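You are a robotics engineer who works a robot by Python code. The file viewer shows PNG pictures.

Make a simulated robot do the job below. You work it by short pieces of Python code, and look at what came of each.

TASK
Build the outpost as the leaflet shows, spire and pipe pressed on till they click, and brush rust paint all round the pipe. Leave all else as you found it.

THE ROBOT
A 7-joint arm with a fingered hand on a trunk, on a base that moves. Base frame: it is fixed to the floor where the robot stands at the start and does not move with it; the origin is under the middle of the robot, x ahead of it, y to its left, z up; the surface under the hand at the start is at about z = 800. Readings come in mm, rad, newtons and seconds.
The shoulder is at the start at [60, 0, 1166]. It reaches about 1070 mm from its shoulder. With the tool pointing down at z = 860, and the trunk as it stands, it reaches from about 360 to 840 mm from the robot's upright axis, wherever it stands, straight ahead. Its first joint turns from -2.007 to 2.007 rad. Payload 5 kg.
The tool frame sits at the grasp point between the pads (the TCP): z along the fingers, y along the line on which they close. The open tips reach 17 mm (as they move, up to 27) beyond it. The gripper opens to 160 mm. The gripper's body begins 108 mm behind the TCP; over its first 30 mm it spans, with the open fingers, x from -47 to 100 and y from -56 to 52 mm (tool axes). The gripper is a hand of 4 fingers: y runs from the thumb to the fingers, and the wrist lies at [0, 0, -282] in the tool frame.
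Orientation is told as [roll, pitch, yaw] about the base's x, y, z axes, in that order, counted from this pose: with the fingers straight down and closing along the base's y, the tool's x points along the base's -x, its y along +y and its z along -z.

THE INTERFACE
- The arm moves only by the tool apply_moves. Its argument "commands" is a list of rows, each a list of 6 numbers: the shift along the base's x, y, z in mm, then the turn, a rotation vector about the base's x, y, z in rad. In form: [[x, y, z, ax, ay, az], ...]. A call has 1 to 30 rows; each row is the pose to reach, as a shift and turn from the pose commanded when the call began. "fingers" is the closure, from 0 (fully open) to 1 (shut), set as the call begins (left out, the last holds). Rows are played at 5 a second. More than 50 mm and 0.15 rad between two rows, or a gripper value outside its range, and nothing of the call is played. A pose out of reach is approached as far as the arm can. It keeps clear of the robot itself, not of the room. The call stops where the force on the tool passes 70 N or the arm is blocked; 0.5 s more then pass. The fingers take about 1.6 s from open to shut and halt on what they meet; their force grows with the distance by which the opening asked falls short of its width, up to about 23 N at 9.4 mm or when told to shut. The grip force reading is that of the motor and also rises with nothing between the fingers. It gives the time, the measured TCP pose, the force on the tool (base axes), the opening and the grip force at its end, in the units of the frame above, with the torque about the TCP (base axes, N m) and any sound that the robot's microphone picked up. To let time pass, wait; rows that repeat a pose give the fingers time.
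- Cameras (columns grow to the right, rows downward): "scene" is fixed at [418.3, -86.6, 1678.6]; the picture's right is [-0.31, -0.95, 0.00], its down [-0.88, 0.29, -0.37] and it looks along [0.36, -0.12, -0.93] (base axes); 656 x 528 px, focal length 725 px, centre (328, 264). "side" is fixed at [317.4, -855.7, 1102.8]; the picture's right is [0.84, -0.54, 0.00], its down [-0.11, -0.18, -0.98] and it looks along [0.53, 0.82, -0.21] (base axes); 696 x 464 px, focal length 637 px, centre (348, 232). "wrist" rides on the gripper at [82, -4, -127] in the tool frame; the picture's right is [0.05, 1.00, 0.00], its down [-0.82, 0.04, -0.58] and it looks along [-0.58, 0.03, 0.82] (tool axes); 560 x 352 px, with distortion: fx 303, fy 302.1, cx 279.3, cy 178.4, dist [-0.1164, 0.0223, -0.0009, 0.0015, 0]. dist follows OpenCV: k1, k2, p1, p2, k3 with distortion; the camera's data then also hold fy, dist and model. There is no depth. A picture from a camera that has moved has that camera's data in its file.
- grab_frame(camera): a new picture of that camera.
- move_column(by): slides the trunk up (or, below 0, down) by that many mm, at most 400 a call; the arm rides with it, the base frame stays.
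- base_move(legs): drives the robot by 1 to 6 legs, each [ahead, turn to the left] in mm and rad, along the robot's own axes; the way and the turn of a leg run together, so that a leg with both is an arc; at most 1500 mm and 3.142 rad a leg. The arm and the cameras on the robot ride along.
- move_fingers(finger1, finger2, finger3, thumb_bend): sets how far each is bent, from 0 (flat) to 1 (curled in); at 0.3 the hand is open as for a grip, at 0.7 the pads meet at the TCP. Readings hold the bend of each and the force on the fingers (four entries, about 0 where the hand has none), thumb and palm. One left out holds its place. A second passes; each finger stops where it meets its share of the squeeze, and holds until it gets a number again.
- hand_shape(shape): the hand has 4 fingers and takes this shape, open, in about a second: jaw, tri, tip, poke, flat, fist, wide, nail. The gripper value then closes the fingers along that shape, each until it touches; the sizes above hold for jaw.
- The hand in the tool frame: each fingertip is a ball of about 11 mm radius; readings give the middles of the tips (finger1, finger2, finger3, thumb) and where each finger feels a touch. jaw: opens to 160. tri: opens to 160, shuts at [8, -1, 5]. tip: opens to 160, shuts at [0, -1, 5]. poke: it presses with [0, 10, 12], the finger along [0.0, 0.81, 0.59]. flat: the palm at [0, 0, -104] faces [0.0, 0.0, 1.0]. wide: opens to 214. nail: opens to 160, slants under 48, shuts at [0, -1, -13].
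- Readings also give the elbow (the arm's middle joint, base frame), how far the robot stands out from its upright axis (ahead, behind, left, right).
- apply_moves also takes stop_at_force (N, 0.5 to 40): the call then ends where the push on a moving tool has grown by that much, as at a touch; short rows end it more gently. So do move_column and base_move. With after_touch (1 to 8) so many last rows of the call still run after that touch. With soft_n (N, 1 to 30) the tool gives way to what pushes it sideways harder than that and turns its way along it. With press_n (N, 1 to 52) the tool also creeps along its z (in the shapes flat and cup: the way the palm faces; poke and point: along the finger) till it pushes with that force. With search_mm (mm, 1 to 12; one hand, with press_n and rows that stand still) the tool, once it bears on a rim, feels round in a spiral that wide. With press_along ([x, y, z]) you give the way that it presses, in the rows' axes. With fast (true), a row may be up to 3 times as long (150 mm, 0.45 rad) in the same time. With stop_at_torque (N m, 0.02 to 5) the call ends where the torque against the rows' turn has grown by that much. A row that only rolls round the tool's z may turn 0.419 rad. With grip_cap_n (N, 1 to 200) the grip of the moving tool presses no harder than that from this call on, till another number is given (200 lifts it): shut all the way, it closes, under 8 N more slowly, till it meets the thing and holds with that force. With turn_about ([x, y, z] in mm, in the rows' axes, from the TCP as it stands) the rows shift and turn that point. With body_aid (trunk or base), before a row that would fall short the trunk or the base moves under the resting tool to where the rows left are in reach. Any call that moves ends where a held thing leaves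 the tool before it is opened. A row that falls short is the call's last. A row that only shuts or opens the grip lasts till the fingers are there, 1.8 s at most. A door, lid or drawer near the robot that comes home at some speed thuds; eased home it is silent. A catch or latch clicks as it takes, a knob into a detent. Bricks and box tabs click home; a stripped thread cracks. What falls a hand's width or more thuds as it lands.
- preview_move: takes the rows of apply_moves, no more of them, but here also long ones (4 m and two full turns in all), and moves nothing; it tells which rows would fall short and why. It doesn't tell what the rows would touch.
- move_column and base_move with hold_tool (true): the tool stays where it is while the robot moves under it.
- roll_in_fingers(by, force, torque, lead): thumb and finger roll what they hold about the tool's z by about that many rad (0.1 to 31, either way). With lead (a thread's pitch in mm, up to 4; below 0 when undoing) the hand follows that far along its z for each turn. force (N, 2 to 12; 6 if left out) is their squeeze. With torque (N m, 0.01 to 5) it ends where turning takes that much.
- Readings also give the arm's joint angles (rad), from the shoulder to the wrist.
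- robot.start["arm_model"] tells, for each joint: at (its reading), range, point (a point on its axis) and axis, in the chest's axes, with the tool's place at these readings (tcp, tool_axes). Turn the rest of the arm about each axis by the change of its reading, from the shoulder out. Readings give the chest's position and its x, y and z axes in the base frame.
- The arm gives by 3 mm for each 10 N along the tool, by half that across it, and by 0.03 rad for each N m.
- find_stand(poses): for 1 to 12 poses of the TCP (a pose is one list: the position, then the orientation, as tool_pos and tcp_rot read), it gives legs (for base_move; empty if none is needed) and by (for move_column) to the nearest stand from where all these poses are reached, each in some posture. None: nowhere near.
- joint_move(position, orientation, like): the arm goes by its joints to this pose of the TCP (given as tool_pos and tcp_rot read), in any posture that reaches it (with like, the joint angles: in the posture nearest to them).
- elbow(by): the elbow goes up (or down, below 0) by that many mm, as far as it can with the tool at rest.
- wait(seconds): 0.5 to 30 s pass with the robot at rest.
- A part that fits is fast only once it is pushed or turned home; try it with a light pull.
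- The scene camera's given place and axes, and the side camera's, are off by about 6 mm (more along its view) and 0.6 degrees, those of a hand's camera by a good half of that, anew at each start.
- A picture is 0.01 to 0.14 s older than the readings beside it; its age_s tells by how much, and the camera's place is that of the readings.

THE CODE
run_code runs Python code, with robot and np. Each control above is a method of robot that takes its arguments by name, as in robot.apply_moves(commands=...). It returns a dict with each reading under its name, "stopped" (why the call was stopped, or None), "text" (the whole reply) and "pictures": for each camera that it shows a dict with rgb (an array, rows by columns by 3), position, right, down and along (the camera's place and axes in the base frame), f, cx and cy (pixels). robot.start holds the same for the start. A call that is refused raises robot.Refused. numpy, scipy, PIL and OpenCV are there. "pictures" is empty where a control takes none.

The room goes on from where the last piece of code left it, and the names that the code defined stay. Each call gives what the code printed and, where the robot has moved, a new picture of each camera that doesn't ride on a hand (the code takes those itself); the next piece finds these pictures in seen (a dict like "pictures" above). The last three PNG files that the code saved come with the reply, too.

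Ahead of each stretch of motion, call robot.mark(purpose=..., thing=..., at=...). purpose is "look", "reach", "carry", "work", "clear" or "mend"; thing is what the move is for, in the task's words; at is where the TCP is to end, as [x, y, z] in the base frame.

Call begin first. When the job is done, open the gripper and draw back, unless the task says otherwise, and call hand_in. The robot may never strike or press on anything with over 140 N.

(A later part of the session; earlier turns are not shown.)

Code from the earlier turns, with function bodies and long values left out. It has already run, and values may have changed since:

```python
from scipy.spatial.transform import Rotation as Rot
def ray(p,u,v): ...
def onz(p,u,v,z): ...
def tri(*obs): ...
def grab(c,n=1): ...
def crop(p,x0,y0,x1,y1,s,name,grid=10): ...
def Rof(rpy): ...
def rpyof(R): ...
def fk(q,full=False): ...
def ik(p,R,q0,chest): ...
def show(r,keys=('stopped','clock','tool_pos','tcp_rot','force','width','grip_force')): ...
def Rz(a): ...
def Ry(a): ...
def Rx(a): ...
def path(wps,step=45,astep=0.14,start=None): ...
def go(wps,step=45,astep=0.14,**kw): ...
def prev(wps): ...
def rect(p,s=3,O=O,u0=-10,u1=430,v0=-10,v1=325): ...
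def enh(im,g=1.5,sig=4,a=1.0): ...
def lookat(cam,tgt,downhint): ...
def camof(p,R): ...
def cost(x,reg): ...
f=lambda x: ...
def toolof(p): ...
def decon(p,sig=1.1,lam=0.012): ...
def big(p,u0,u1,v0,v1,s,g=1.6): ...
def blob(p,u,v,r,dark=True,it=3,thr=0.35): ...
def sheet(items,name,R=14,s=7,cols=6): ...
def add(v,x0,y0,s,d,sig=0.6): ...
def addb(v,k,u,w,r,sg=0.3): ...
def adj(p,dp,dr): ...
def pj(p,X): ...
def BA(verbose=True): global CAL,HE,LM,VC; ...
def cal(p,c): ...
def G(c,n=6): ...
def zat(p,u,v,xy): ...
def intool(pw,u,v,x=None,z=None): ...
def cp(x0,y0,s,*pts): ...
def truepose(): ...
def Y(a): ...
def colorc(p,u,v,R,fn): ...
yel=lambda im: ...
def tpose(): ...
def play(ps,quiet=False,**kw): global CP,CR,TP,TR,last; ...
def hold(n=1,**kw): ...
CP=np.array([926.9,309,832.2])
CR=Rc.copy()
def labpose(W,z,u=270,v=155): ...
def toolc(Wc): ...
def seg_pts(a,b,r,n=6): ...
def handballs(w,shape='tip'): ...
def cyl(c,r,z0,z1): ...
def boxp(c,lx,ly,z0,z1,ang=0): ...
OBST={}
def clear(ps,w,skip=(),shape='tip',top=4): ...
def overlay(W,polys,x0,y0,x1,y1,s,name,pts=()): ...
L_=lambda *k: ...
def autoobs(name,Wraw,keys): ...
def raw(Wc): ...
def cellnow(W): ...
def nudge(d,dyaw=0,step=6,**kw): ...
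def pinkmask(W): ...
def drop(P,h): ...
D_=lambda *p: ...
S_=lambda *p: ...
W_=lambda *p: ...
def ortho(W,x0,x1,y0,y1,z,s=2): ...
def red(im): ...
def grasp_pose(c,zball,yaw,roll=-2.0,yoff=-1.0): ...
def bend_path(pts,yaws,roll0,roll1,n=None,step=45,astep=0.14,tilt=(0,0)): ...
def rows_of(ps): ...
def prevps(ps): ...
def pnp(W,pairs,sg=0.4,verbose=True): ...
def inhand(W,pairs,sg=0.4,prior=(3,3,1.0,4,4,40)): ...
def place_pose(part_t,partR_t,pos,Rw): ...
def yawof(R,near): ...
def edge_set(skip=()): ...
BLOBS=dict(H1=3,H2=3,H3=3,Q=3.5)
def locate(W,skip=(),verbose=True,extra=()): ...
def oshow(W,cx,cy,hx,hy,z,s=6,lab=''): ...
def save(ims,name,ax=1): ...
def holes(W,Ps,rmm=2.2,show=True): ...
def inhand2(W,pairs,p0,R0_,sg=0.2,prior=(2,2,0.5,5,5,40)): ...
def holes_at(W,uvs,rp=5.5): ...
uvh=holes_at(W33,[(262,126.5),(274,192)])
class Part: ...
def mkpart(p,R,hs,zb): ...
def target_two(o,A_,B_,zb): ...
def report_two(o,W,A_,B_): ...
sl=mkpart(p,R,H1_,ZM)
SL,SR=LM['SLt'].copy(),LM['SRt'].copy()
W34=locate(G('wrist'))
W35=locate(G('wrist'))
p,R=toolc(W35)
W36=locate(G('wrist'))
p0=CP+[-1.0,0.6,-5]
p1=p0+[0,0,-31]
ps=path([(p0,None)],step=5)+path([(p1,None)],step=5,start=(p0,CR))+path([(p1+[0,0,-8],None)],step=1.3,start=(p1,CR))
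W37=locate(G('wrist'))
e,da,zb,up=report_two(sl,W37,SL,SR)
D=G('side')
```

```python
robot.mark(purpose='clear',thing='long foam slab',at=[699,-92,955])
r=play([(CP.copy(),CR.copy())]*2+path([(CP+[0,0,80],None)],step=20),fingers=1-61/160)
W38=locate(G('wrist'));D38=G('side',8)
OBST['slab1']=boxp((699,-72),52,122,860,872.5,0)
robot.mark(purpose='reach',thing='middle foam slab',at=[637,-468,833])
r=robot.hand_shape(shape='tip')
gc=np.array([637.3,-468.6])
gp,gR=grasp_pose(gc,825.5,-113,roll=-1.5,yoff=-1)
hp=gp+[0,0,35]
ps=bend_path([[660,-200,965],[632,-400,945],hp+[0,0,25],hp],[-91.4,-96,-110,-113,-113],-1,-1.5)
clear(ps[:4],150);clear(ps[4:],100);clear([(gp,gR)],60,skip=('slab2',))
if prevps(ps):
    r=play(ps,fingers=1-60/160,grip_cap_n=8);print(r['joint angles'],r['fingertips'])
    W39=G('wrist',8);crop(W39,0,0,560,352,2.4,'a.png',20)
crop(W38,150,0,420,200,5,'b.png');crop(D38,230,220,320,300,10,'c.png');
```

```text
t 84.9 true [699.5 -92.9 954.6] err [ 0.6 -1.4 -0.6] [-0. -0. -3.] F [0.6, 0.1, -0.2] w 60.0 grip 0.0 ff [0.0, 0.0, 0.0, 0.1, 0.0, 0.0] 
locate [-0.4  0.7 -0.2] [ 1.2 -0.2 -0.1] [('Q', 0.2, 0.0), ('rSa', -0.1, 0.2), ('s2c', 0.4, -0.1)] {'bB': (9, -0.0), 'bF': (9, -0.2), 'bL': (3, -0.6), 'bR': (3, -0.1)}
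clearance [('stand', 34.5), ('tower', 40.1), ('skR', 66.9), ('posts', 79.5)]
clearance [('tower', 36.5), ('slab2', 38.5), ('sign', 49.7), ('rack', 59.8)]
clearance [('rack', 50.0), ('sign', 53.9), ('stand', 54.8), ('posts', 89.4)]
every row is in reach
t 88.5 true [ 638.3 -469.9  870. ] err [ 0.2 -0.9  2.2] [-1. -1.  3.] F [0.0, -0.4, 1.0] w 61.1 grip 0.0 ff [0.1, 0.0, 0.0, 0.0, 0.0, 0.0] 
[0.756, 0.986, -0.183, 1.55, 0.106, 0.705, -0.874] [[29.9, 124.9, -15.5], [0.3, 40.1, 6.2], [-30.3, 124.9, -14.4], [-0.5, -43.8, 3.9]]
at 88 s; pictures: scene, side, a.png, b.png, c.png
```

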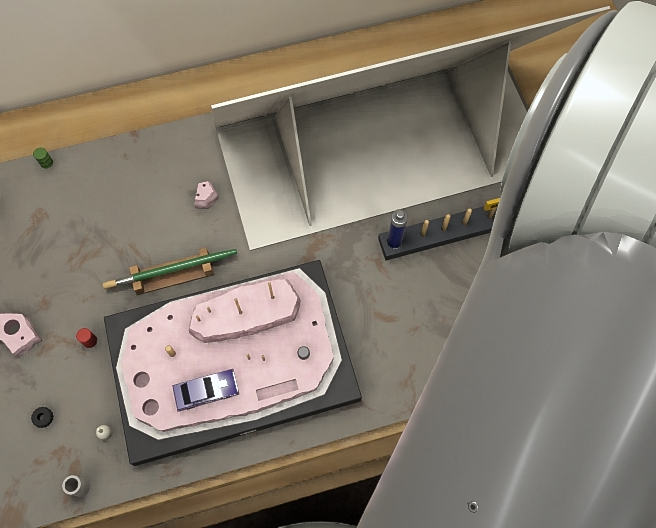

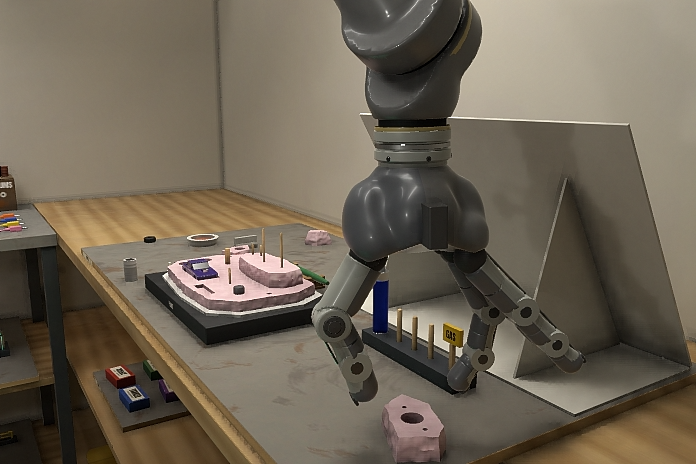

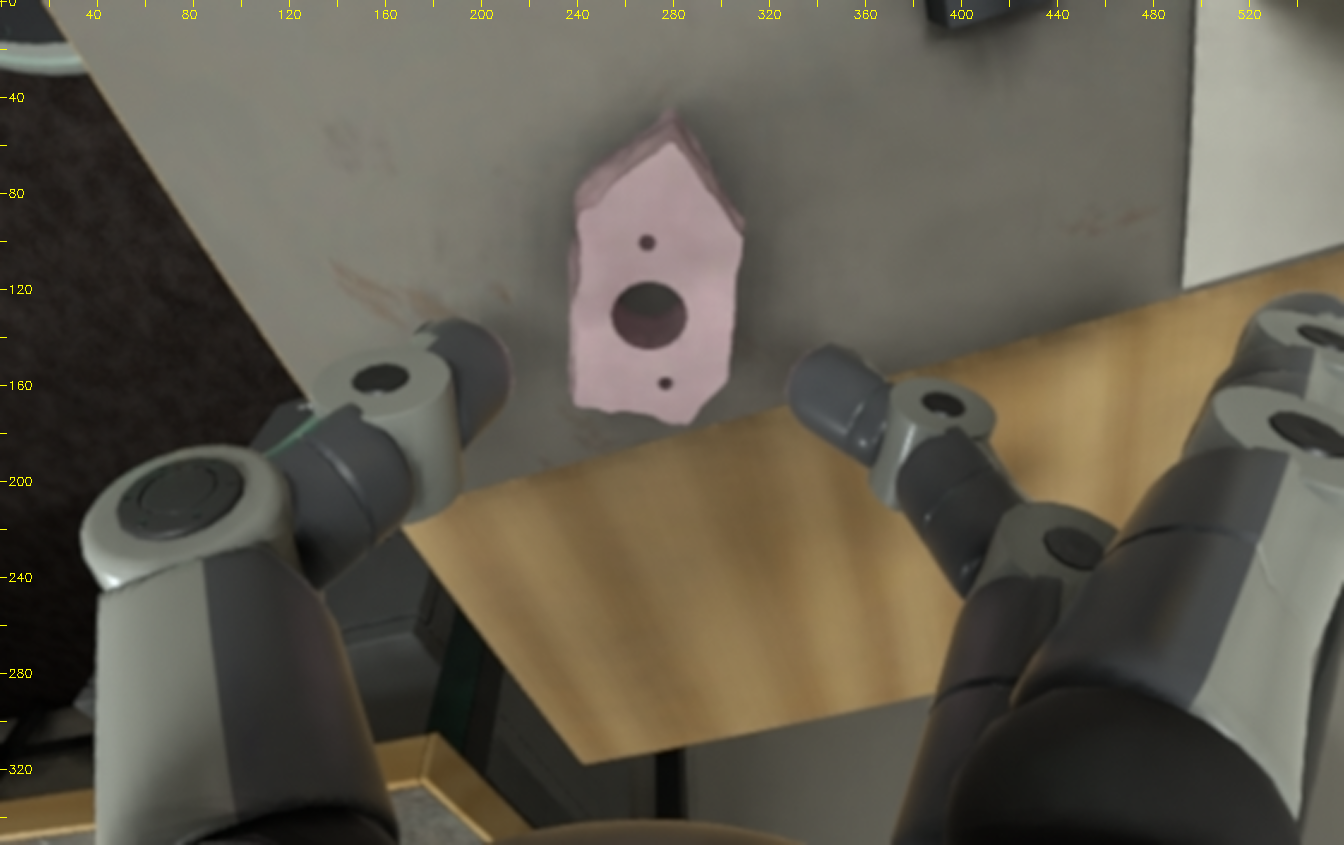

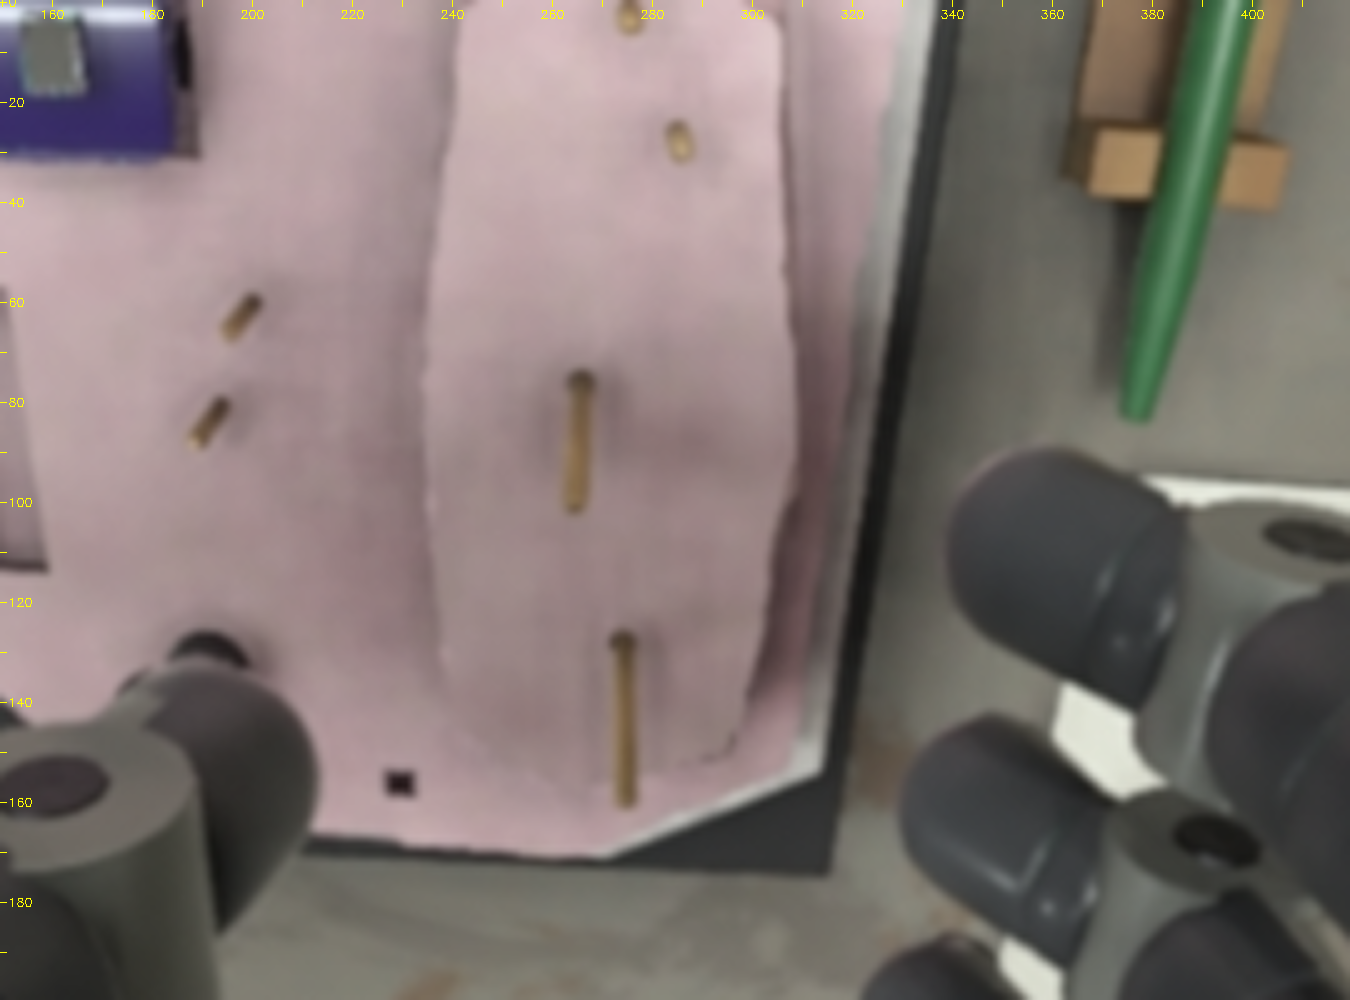

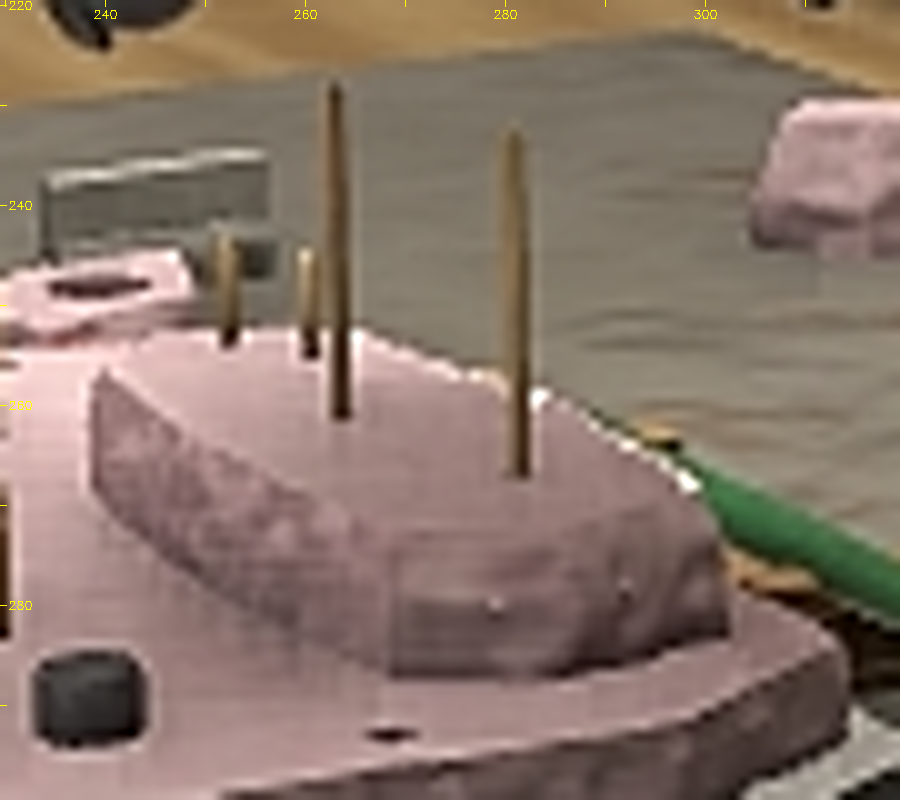

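```python
S39=G('scene',8)
del BLOBS['s2c']
H2_=[LM['s2b'].copy(),LM['s2a'].copy()];c2=LM['s2c'].copy()
W39c=pnp(W39,list(zip(H2_+[c2],holes(W39,H2_)+holes(W39,[c2],9.5))),0.25)
err=toolc(W39c)[0]-CP;print(err)
r=go([(gp-err*[0.8,0.8,0.7],gR)],step=12)
W40=G('wrist');W40c=pnp(W40,list(zip(H2_+[c2],holes(W40,H2_)+holes(W40,[c2],9.5))),0.25);print(toolc(W40c)[0],gp)
r=hold(1,fingers=1.0,grip_cap_n=8);print(r['fingertips'])
W41=G('wrist');print(holes(W40c,H2_),holes(W41,H2_))
robot.mark(purpose='carry',thing='middle foam slab',at=[699,-91,895])
r=go([(CP+[0,0,16],None)],step=8);print(r['fingertips'])
W42=G('wrist');save([crop(W41,190,60,350,230,4.5,'a.png'),crop(W42,190,60,350,230,4.5,'a.png')],'a.png')
D=G('side');crop(D,340,360,490,464,7,'b.png');
```

```text
pnp [-0.2  1.1 -0.4] [[-0.1, -0.1], [0.0, -0.2], [0.0, 0.5]]
[-0.   0.2  1.7]
t 89.8 true [ 639.  -470.3  832.7] err [ 0.9 -1.2  1.1] [-4. -2.  3.] F [0.2, 0.0, -0.7] w 60.9 grip 0.1 ff [0.0, 0.0, 0.0, 0.0, 0.1, 0.0] 
pnp [ 0.7  1.2 -0.6] [[-0.1, -0.1], [0.0, -0.4], [0.1, 0.7]]
[ 639.7 -469.1  832.1] [ 638.  -468.9  832.8]
t 91.5 true [ 639.2 -470.5  832.3] err [ 1.2 -1.4  0.7] [-4. -2.  3.] F [-0.2, -0.4, 0.1] w 37.6 grip 7.5 ff [0.1, 7.1, 0.0, 0.0, 7.1, 0.0] 
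   >> mean force: [0.15, 0.02, 0.01]
   >> touch: [-, [-0.3, 20.5, 7.0], -, [-0.4, -21.7, 6.1]]
[[29.9, 112.2, -5.4], [0.1, 29.1, 6.0], [-30.7, 111.9, -4.1], [0.2, -31.9, 4.3]]
[(275.01945123815347, 194.96772775909508), (265.47589098532495, 129.81236897274633)] [(276.5193196303378, 195.55875557680054), (266.87006879448063, 130.29658138261735)]
t 92.4 true [ 638.5 -469.9  847.1] err [ 0.4 -0.8 -0.5] [-2. -3.  3.] F [0.1, -0.5, 0.1] w 37.5 grip 7.9 ff [0.0, 7.2, 0.0, 0.0, 7.1, 0.1] 
   >> touch: [-, [-0.3, 21.5, 6.9], -, [-0.4, -22.2, 5.8]]
[[29.8, 106.6, -0.1], [0.1, 29.1, 6.0], [-29.6, 97.0, 4.2], [0.2, -31.9, 4.3]]
at 92 s; pictures: scene, side, a.png, b.png
```

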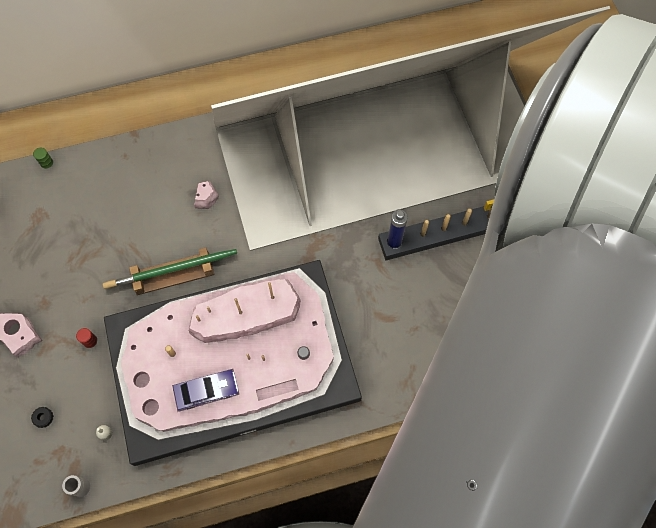

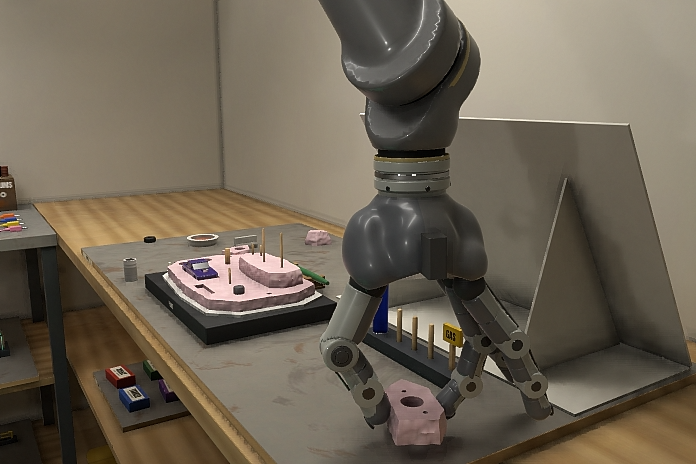

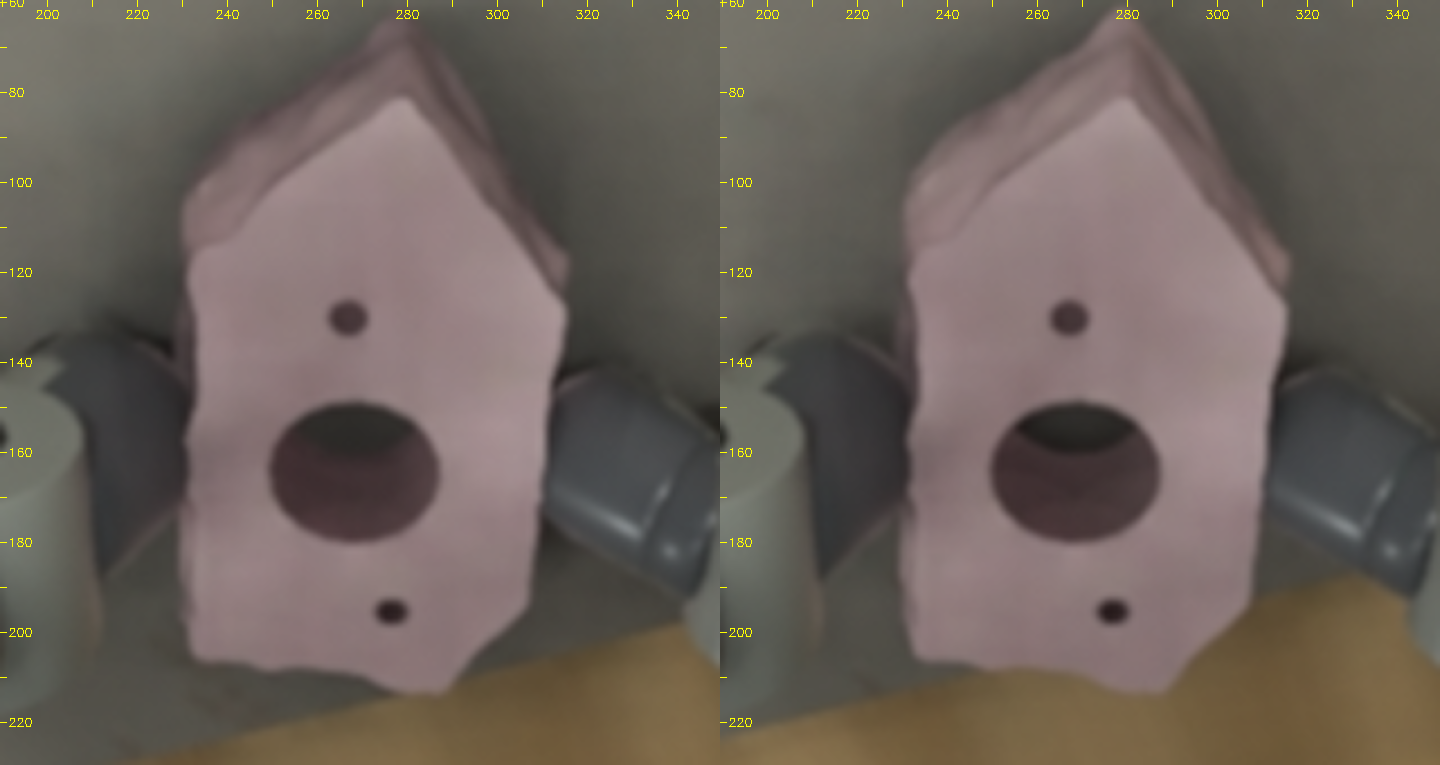

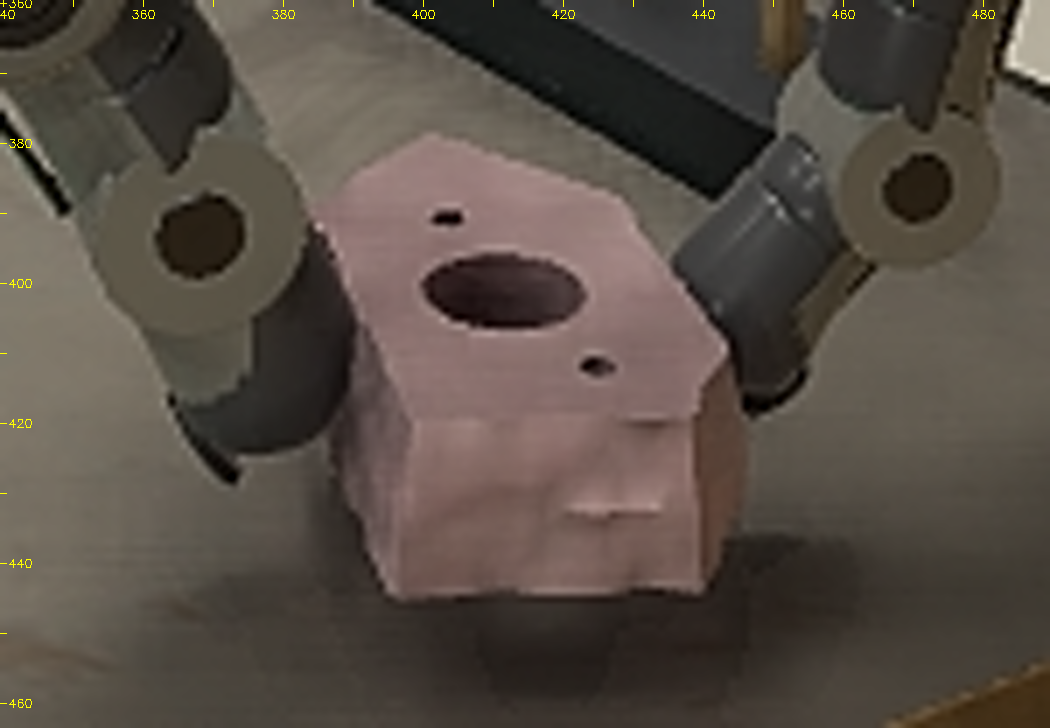

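```python
p40,R40=toolc(W40c)
uvh=holes_at(W42,[(276.5,195.5),(267,130.3)])
p,R=inhand2(W42,list(zip(H2_,uvh)),p40,R40)
sl=mkpart(p,R,H2_,809)
pp,pR=target_two(sl,SL,SR,927);ya=yawof(pR,-270);print(pp,np.degrees(rpyof(pR)))
ps=bend_path([[630,-450,905],[615,-330,955],[650,-170,968],pp+[-4,-8,12],pp],[-113,-120,-185,-250,ya,ya],-1.5,-1.5);ps[-1]=(pp,pR)
del OBST['slab2'];clear(ps,40)
if prevps(ps):
    r=play(ps);print(r['joint angles'])
    W43=locate(G('wrist'));print(holes_at(W43,uvh),uvh);e,da,zb,up=report_two(sl,W43,SL,SR)
    crop(W43,0,0,560,352,2.4,'a.png',20)
    D=G('side');p,R=toolc(W43);overlay(D,[],210,175,330,295,8,'b.png',pts=[p+R@x for x in sl.bot+sl.top]+[SL,SR])
```

```text
inhand [-0.7  0.8  0.  -0.3  0.1 -7.6] [[-0.0, 0.0], [-0.0, -0.0]]
[700.1 -92.5 950.1] [ 1.7 -0.2 90. ]
clearance [('skR', 29.5), ('skL', 30.3), ('sign', 56.5), ('slab1', 60.1)]
every row is in reach
t 93.5 true [ 630.4 -443.8  911. ] err [ 2.   1.3 -1.5] [ -3.  -8. 264.] F [0.2, -0.2, -0.3] w 18.2 grip 0.0 ff [0.0, 0.0, 0.0, 0.0, 0.0, 0.0] STOP stopped in row 4: the held thing left the tool; the commanded pose is 
   >> heard: thud
[0.675, 0.869, -0.258, 1.677, 0.183, 0.709, -0.712]
locate [0. 0. 0.] [0. 0. 0.] [] {}
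[(273.1269522189578, 187.5647131591155), (275.5412739965096, 121.626352530541)] [(276.7978285902287, 195.5191643362395), (267.1271094764171, 130.34827996538297)]
bottom z 886.8 887.0 off [ 74.8 395.1] [ 63.9 317.9] dyaw -144.87 tilt [-7. -3.]
at 94 s; pictures: scene, side, a.png, b.png
```

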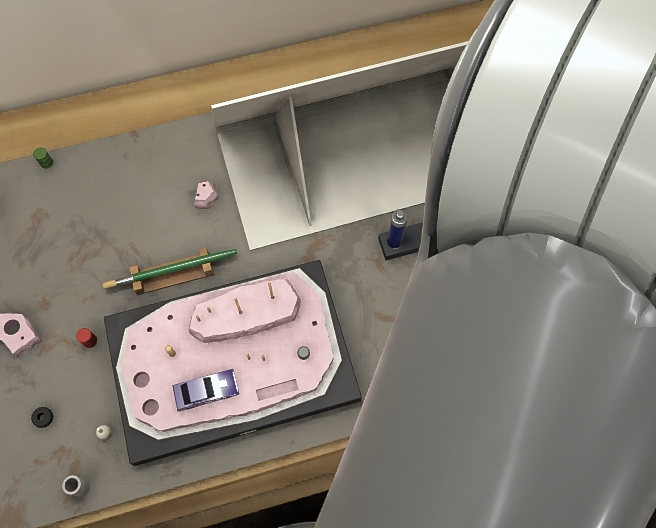

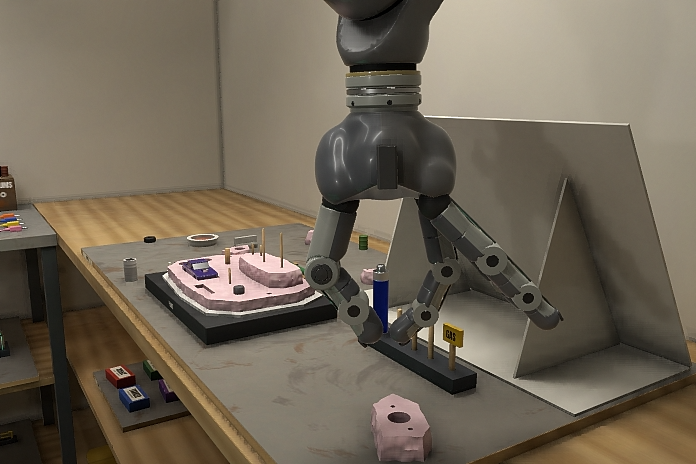

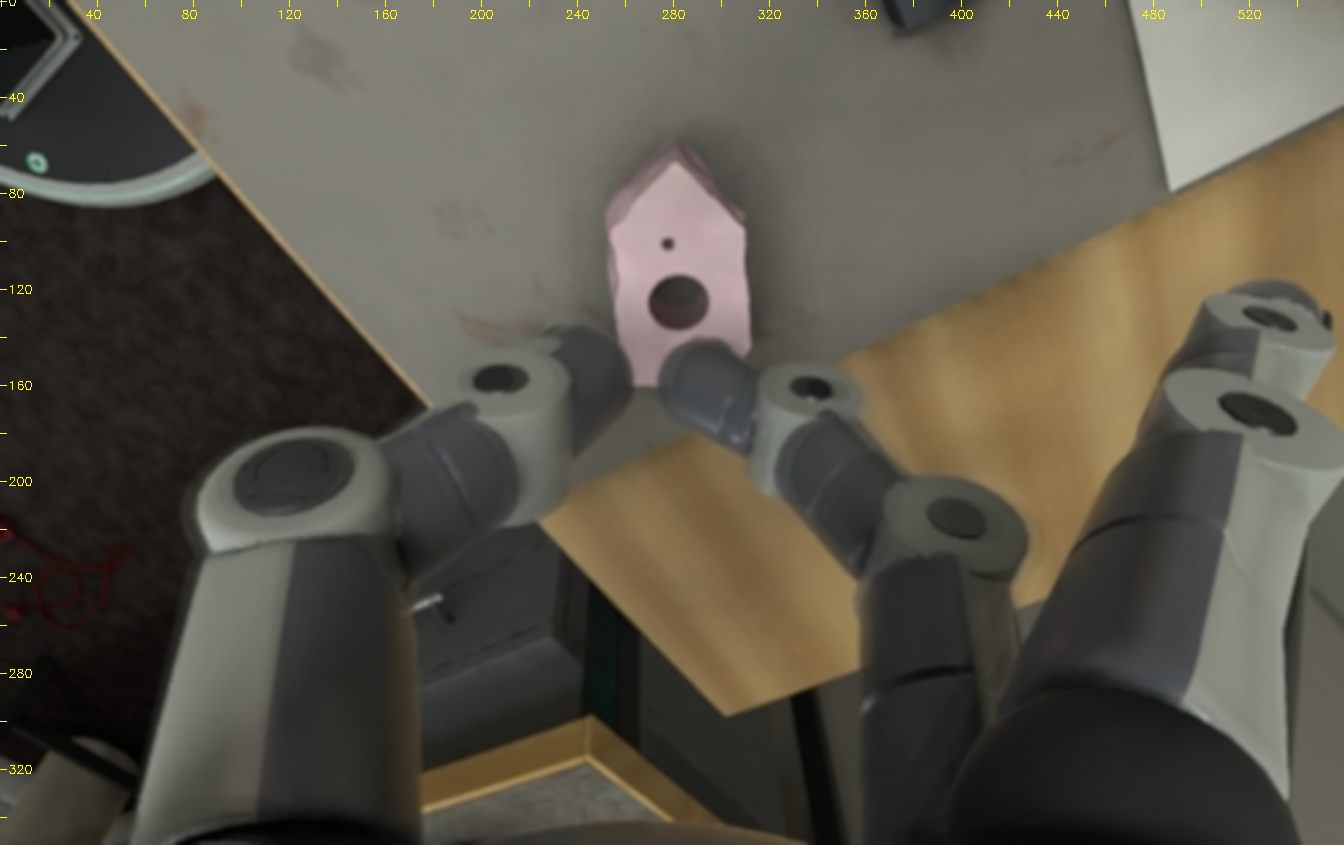

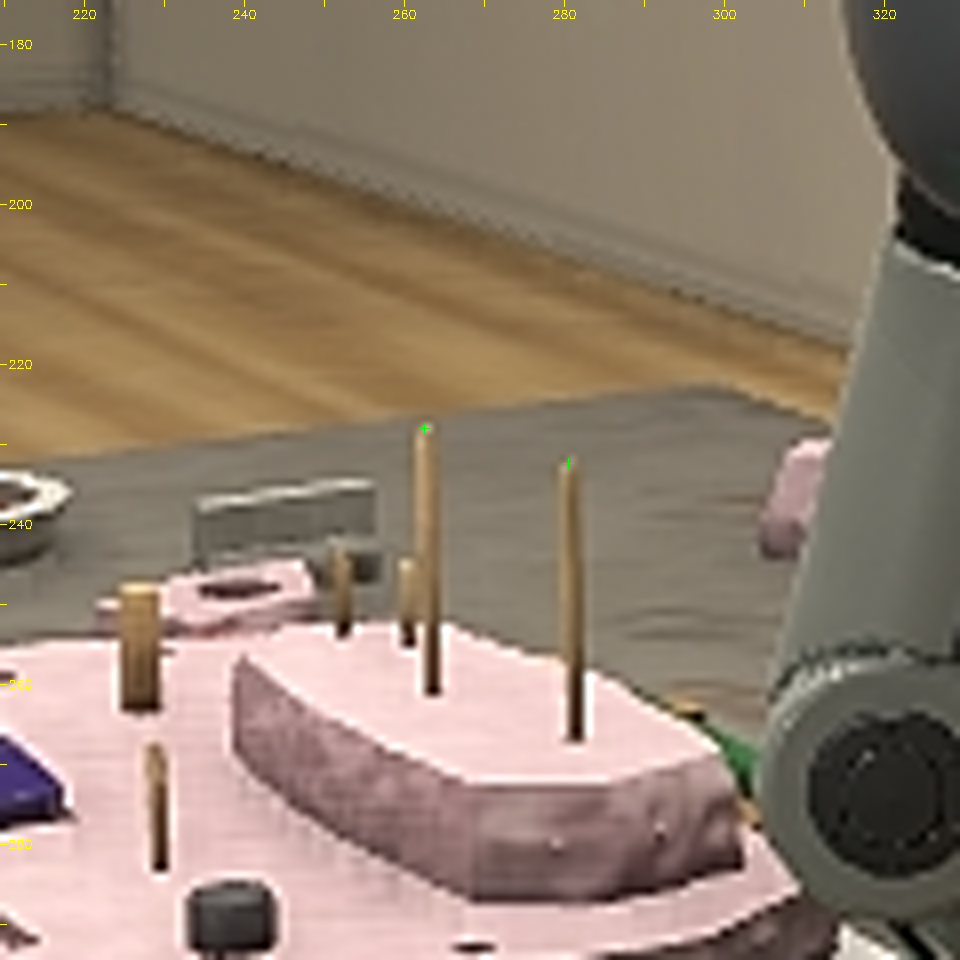

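```python
print(last['stopped'])
CP,CR=TP.copy(),TR.copy()
D=G('side',8);W=G('wrist',8)
ua=blob(W,278,101,4.5);uc=blob(W,282.5,125.5,15);a_=onz(W,*ua,829.8);c_=onz(W,*uc,829.8)
da_=blob(D,392.5,406.5,3);db_=blob(D,409,430,3);dc_=blob(D,398,418,13);print(da_,db_,dc_)
print(a_,c_,tri((W,*ua),(D,*da_)),tri((W,*uc),(D,*dc_)),onz(D,*db_,829.8))
old=LM['s2c']-LM['s2a'];new=c_-a_;rot=np.degrees(np.arctan2(new[1],new[0])-np.arctan2(old[1],old[0]));print(rot)
crop(D,360,380,450,464,9,'a.png');
```

```text
stopped in row 4: the held thing left the tool; the commanded pose is now the measured one
(392.3110333378202, 405.87732759007497) (409.874629209562, 428.52187663584016) (398.03262599398545, 416.9894260182361)
[ 636.3 -445.4  829.8] [ 628.6 -464.   829.8] (array([ 636.2, -445. ,  830.5]), array([0.3, 0.3])) (array([ 628.4, -463.5,  830.4]), array([0.4, 0.4])) [ 624.9 -483.1  829.8]
-3.1918210291451063
at 94 s; pictures: a.png
```

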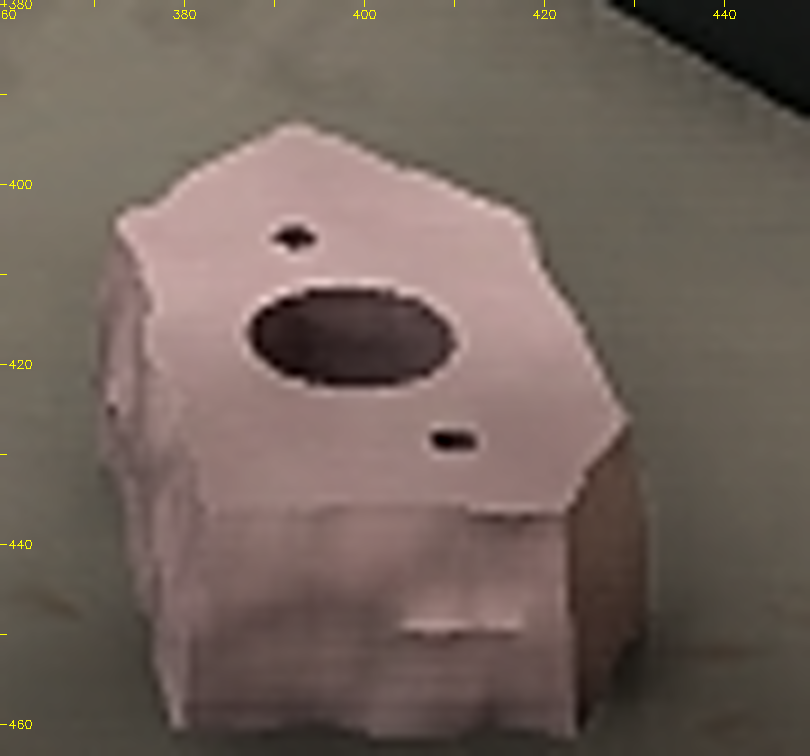

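```python
T=lambda P:Rz(rot)@(P-LM['s2c'])+np.array([628.5,-463.8,829.8])
H2_=[T(LM['s2b']),T(LM['s2a'])];c2=T(LM['s2c'])
gc=T(np.array([637.3,-468.6,829.8]))
gp,gR=grasp_pose(gc,823.5,-116.2,roll=-1.5,yoff=-1)
robot.mark(purpose='mend',thing='middle foam slab',at=[float(x) for x in gp])
r=go([(gp+[0,0,40],gR)],step=10,fingers=1-60/160)
W=G('wrist');Wc=pnp(W,list(zip(H2_+[c2],holes(W,H2_)+holes(W,[c2],9.5))),0.25);err=toolc(Wc)[0]-CP;print(err)
p0=gp-err*[0.8,0.8,0.7]
ps=path([(p0+[0,0,3],gR)],step=12);ps+=path([(p0,gR)],step=1,start=ps[-1])
r=play(ps,stop_at_force=1.5)
W44=G('wrist');W44c=pnp(W44,list(zip(H2_+[c2],holes(W44,H2_)+holes(W44,[c2],9.5))),0.25);print(toolc(W44c)[0],gp)
D=G('side');crop(D,330,360,480,464,7,'b.png');
```

```text
t 95.6 true [ 628.4 -465.8  870.2] err [-0.5 -2.6 -0.6] [ 1. -2. -1.] F [1.1, 0.4, -0.2] w 59.6 grip 0.1 ff [0.0, 0.0, 0.0, 0.0, 0.1, 0.1] 
pnp [-0.9  0.9 -0.3] [[-0.3, -0.1], [0.1, -0.2], [0.0, 0.5]]
[-1.5 -1.6 -0.9]
t 98.2 true [ 628.8 -463.9  832.3] err [-1.3 -2.   0. ] [-1. -2. -5.] F [0.5, -0.4, 0.4] w 59.9 grip 0.1 ff [0.1, 0.0, 0.0, 0.0, 0.5, 0.0] STOP stopped in row 7: the force on the tool changed by as much as was aske
   >> touch: [-, -, -, [3.2, -47.4, 17.4]]
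pnp [-0.2  0.3 -0.2] [[-0.2, -0.2], [0.0, -0.1], [0.1, 0.6]]
[ 628.5 -463.5  832. ] [ 628.9 -463.2  830.8]
at 98 s; pictures: scene, side, b.png
```

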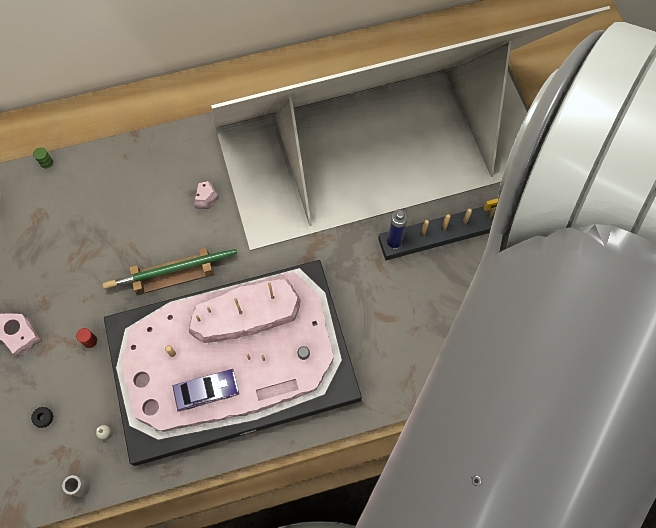

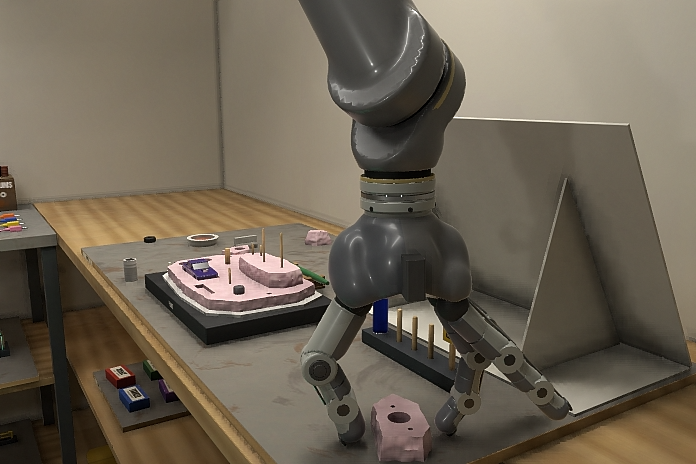

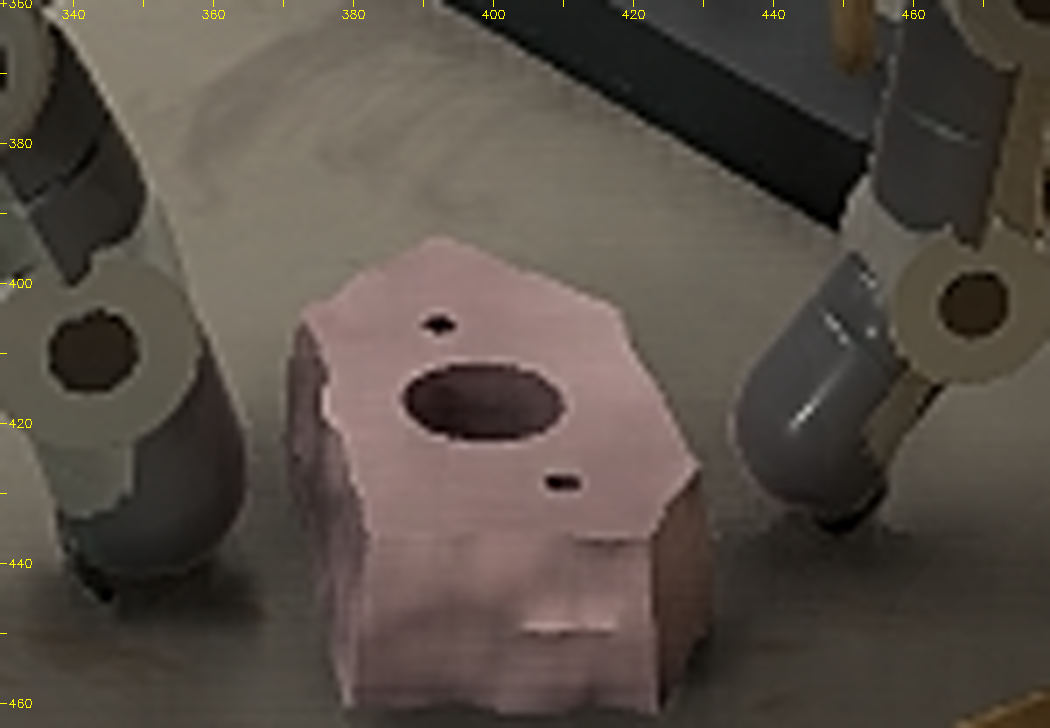

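```python
r=hold(1,fingers=1.0,grip_cap_n=6.5);print(r['fingertips'])
W45=G('wrist');uvh=holes_at(W45,holes(W44c,H2_));print(holes(W44c,H2_),uvh)
robot.mark(purpose='carry',thing='middle foam slab',at=[699,-91,895])
r=go([(CP+[0,0,10],None)],step=5);print(r['fingertips'])
W46=G('wrist');print(holes_at(W46,uvh))
r=robot.wait(seconds=1.5);print(r['width'],r['finger forces'],r['fingertips'],r['force'])
W47=G('wrist');print(holes_at(W47,uvh))
```

```text
t 99.9 true [ 628.8 -463.9  832.2] err [-1.3 -2.  -0.1] [-1. -2. -5.] F [-0.3, -0.1, 0.5] w 39.9 grip 7.0 ff [0.0, 5.5, 0.0, 0.0, 5.7, 0.1] 
   >> mean force: [-0.11, 0.1, 0.63]
   >> touch: [-, [0.1, 21.6, 7.8], -, [0.5, -22.4, 6.6]]
[[30.5, 112.6, -5.5], [0.1, 29.0, 5.4], [-30.2, 114.0, -5.3], [-0.5, -32.0, 3.5]]
[(278.74307116104865, 194.01176029962545), (268.9428293946261, 127.93531887342182)] [(277.11717311233883, 194.450890116636), (267.68286888403753, 128.10453319635292)]
t 100.7 true [ 630.5 -462.8  841.5] err [ 0.4 -0.9 -0.8] [-2. -3. -4.] F [-0.3, 0.2, 0.9] w 39.9 grip 6.2 ff [0.1, 5.5, 0.0, 0.0, 5.4, 0.1] 
   >> touch: [-, [0.0, 20.8, 7.0], -, [-0.4, -21.9, 5.9]]
[[29.7, 98.0, 3.8], [0.1, 29.0, 5.4], [-30.1, 98.3, 2.7], [-0.5, -32.0, 3.5]]
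[(277.1910407950746, 194.46993806748634), (267.76782756941066, 128.13753044325378)]
39.9 [0.0, 5.4, 0.1, 0.0, 5.3, 0.0] [[30.1, 97.2, 4.5], [0.1, 29.0, 5.4], [-30.1, 98.3, 2.7], [-0.5, -32.0, 3.5]] [0.4, 0.4, 0.1]
[(277.21529938529255, 194.4570843135767), (267.7567417712586, 128.1342305559756)]
at 102 s; pictures: scene, side
```

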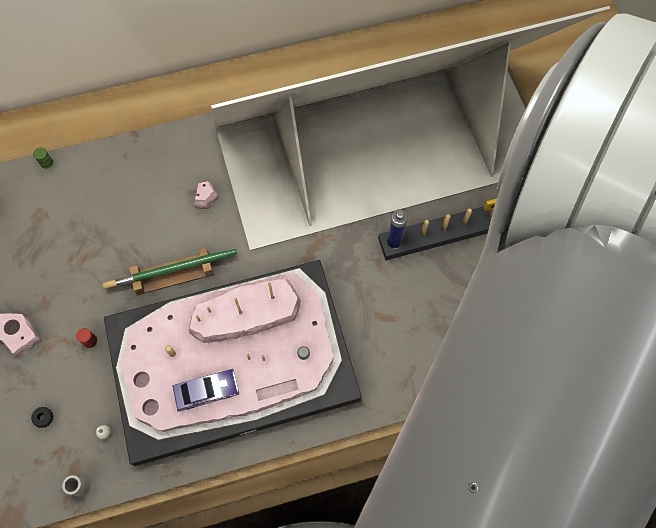

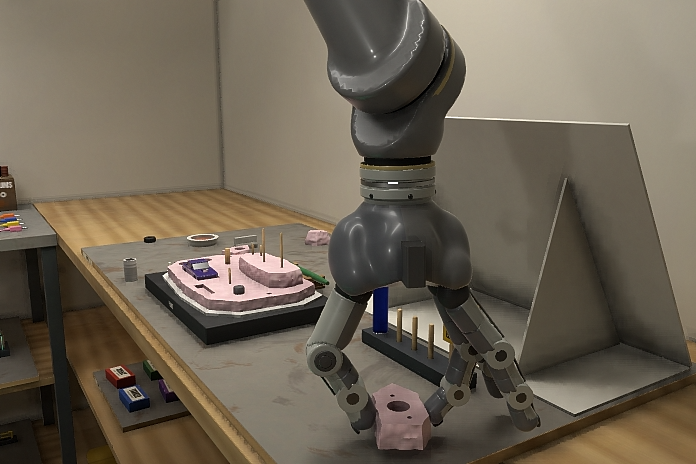

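```python
def bend_path(pts,yaws,roll0,roll1,step=45,astep=0.14,ease=2,Rend=None):
    from scipy.interpolate import PchipInterpolator
    P=np.array([CP]+[np.array(p,float) for p in pts]);d=np.r_[0,np.cumsum(np.linalg.norm(np.diff(P,axis=0),axis=1))]
    f=PchipInterpolator(d,P);t=np.linspace(0,d[-1],800);Q=f(t)
    yy=np.radians(np.interp(t,d,yaws));c=np.r_[0,np.cumsum(np.maximum(np.linalg.norm(np.diff(Q,axis=0),axis=1)/step,np.abs(np.diff(yy))/astep))]
    ramp=[(i+1)/(ease+1) for i in range(ease)];m=max(0,int(np.ceil(c[-1]-2*sum(ramp))));v=np.array(ramp+[1]*m+ramp[::-1]);v*=c[-1]/v.sum()
    tt=np.interp(np.cumsum(v),c,t)
    e0=Rot.from_matrix((Y(yaws[0])@Rx(roll0)).T@CR).as_rotvec();e1=Rot.from_matrix((Y(yaws[-1])@Rx(roll1)).T@Rend).as_rotvec() if Rend is not None else np.zeros(3)
    return [(f(a),Y(np.interp(a,d,yaws))@Rx(roll0+(roll1-roll0)*a/d[-1])@Rot.from_rotvec(e0*(1-a/d[-1])+e1*a/d[-1]).as_matrix()) for a in tt]
p44,R44=toolc(W44c)
uvh=holes_at(W47,uvh)
p,R=inhand2(W47,list(zip(H2_,uvh)),p44,R44)
sl=mkpart(p,R,H2_,810)
pp,pR=target_two(sl,SL,SR,927);ya=yawof(pR,-270);print(pp,np.degrees(rpyof(pR)))
ps=bend_path([[618,-450,862],[605,-340,872],[615,-230,915],[665,-140,962],pp+[-3,-6,10],pp],[-116.2,-130,-200,-250,-266,ya,ya],-1.5,-1.5,step=30,Rend=pR)
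clear(ps,40);print(len(ps))
if prevps(ps):
    r=play(ps);print(r['joint angles'])
    if not r['stopped']:
        W43=locate(G('wrist'));print(holes_at(W43,uvh),uvh);e,da,zb,up=report_two(sl,W43,SL,SR)
        crop(W43,0,0,560,352,2.4,'a.png',20)
        D=G('side');p,R=toolc(W43);overlay(D,[],210,175,330,295,8,'b.png',pts=[p+R@x for x in sl.bot+sl.top]+[SL,SR])
```

```text
inhand [ 0.6 -0.2 -0.3  2.3 -0.6  3.7] [[-0.0, -0.1], [0.0, 0.1]]
[700.3 -91.2 948.7] [ 1.6  0.1 90.1]
clearance [('skR', 26.5), ('skL', 28.7), ('rack', 53.0), ('sign', 57.8)]
25
every row is in reach
t 107.7 true [699.7 -91.5 948.8] err [-0.7 -0.3  0.1] [2. 6. 3.] F [-0.5, 0.1, -0.4] w 39.9 grip 6.5 ff [0.1, 5.4, 0.1, 0.0, 5.3, 0.0] 
   >> touch: [-, [0.2, 20.3, 7.3], -, [0.3, -22.3, 6.4]]
[-0.576, 0.885, -0.939, 2.061, 0.778, 0.946, 1.869]
locate [ 1.6 -0.3 -0.6] [ 0.2 -0.3  0.3] [('H1', 0.1, 0.1), ('H2', 0.0, 0.0), ('Q', -0.1, 0.1), ('rSa', -0.1, -0.3)] {'B1': (12, -0.0), 'B2': (12, -0.1), 'bB': (8, -0.1), 'bF': (9, 0.0), 'bL': (3, -0.3), 'bR': (3, -0.0)}
[(277.19903432431903, 194.1831084632907), (267.9062078050387, 128.08091552774576)] [(277.21529938529255, 194.4570843135767), (267.7567417712586, 128.1342305559756)]
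bottom z 926.5 926.4 off [-0.8  0.5] [-1.   0.8] dyaw -0.16 tilt [ 6. -2.]
at 108 s; pictures: scene, side, a.png, b.png
```

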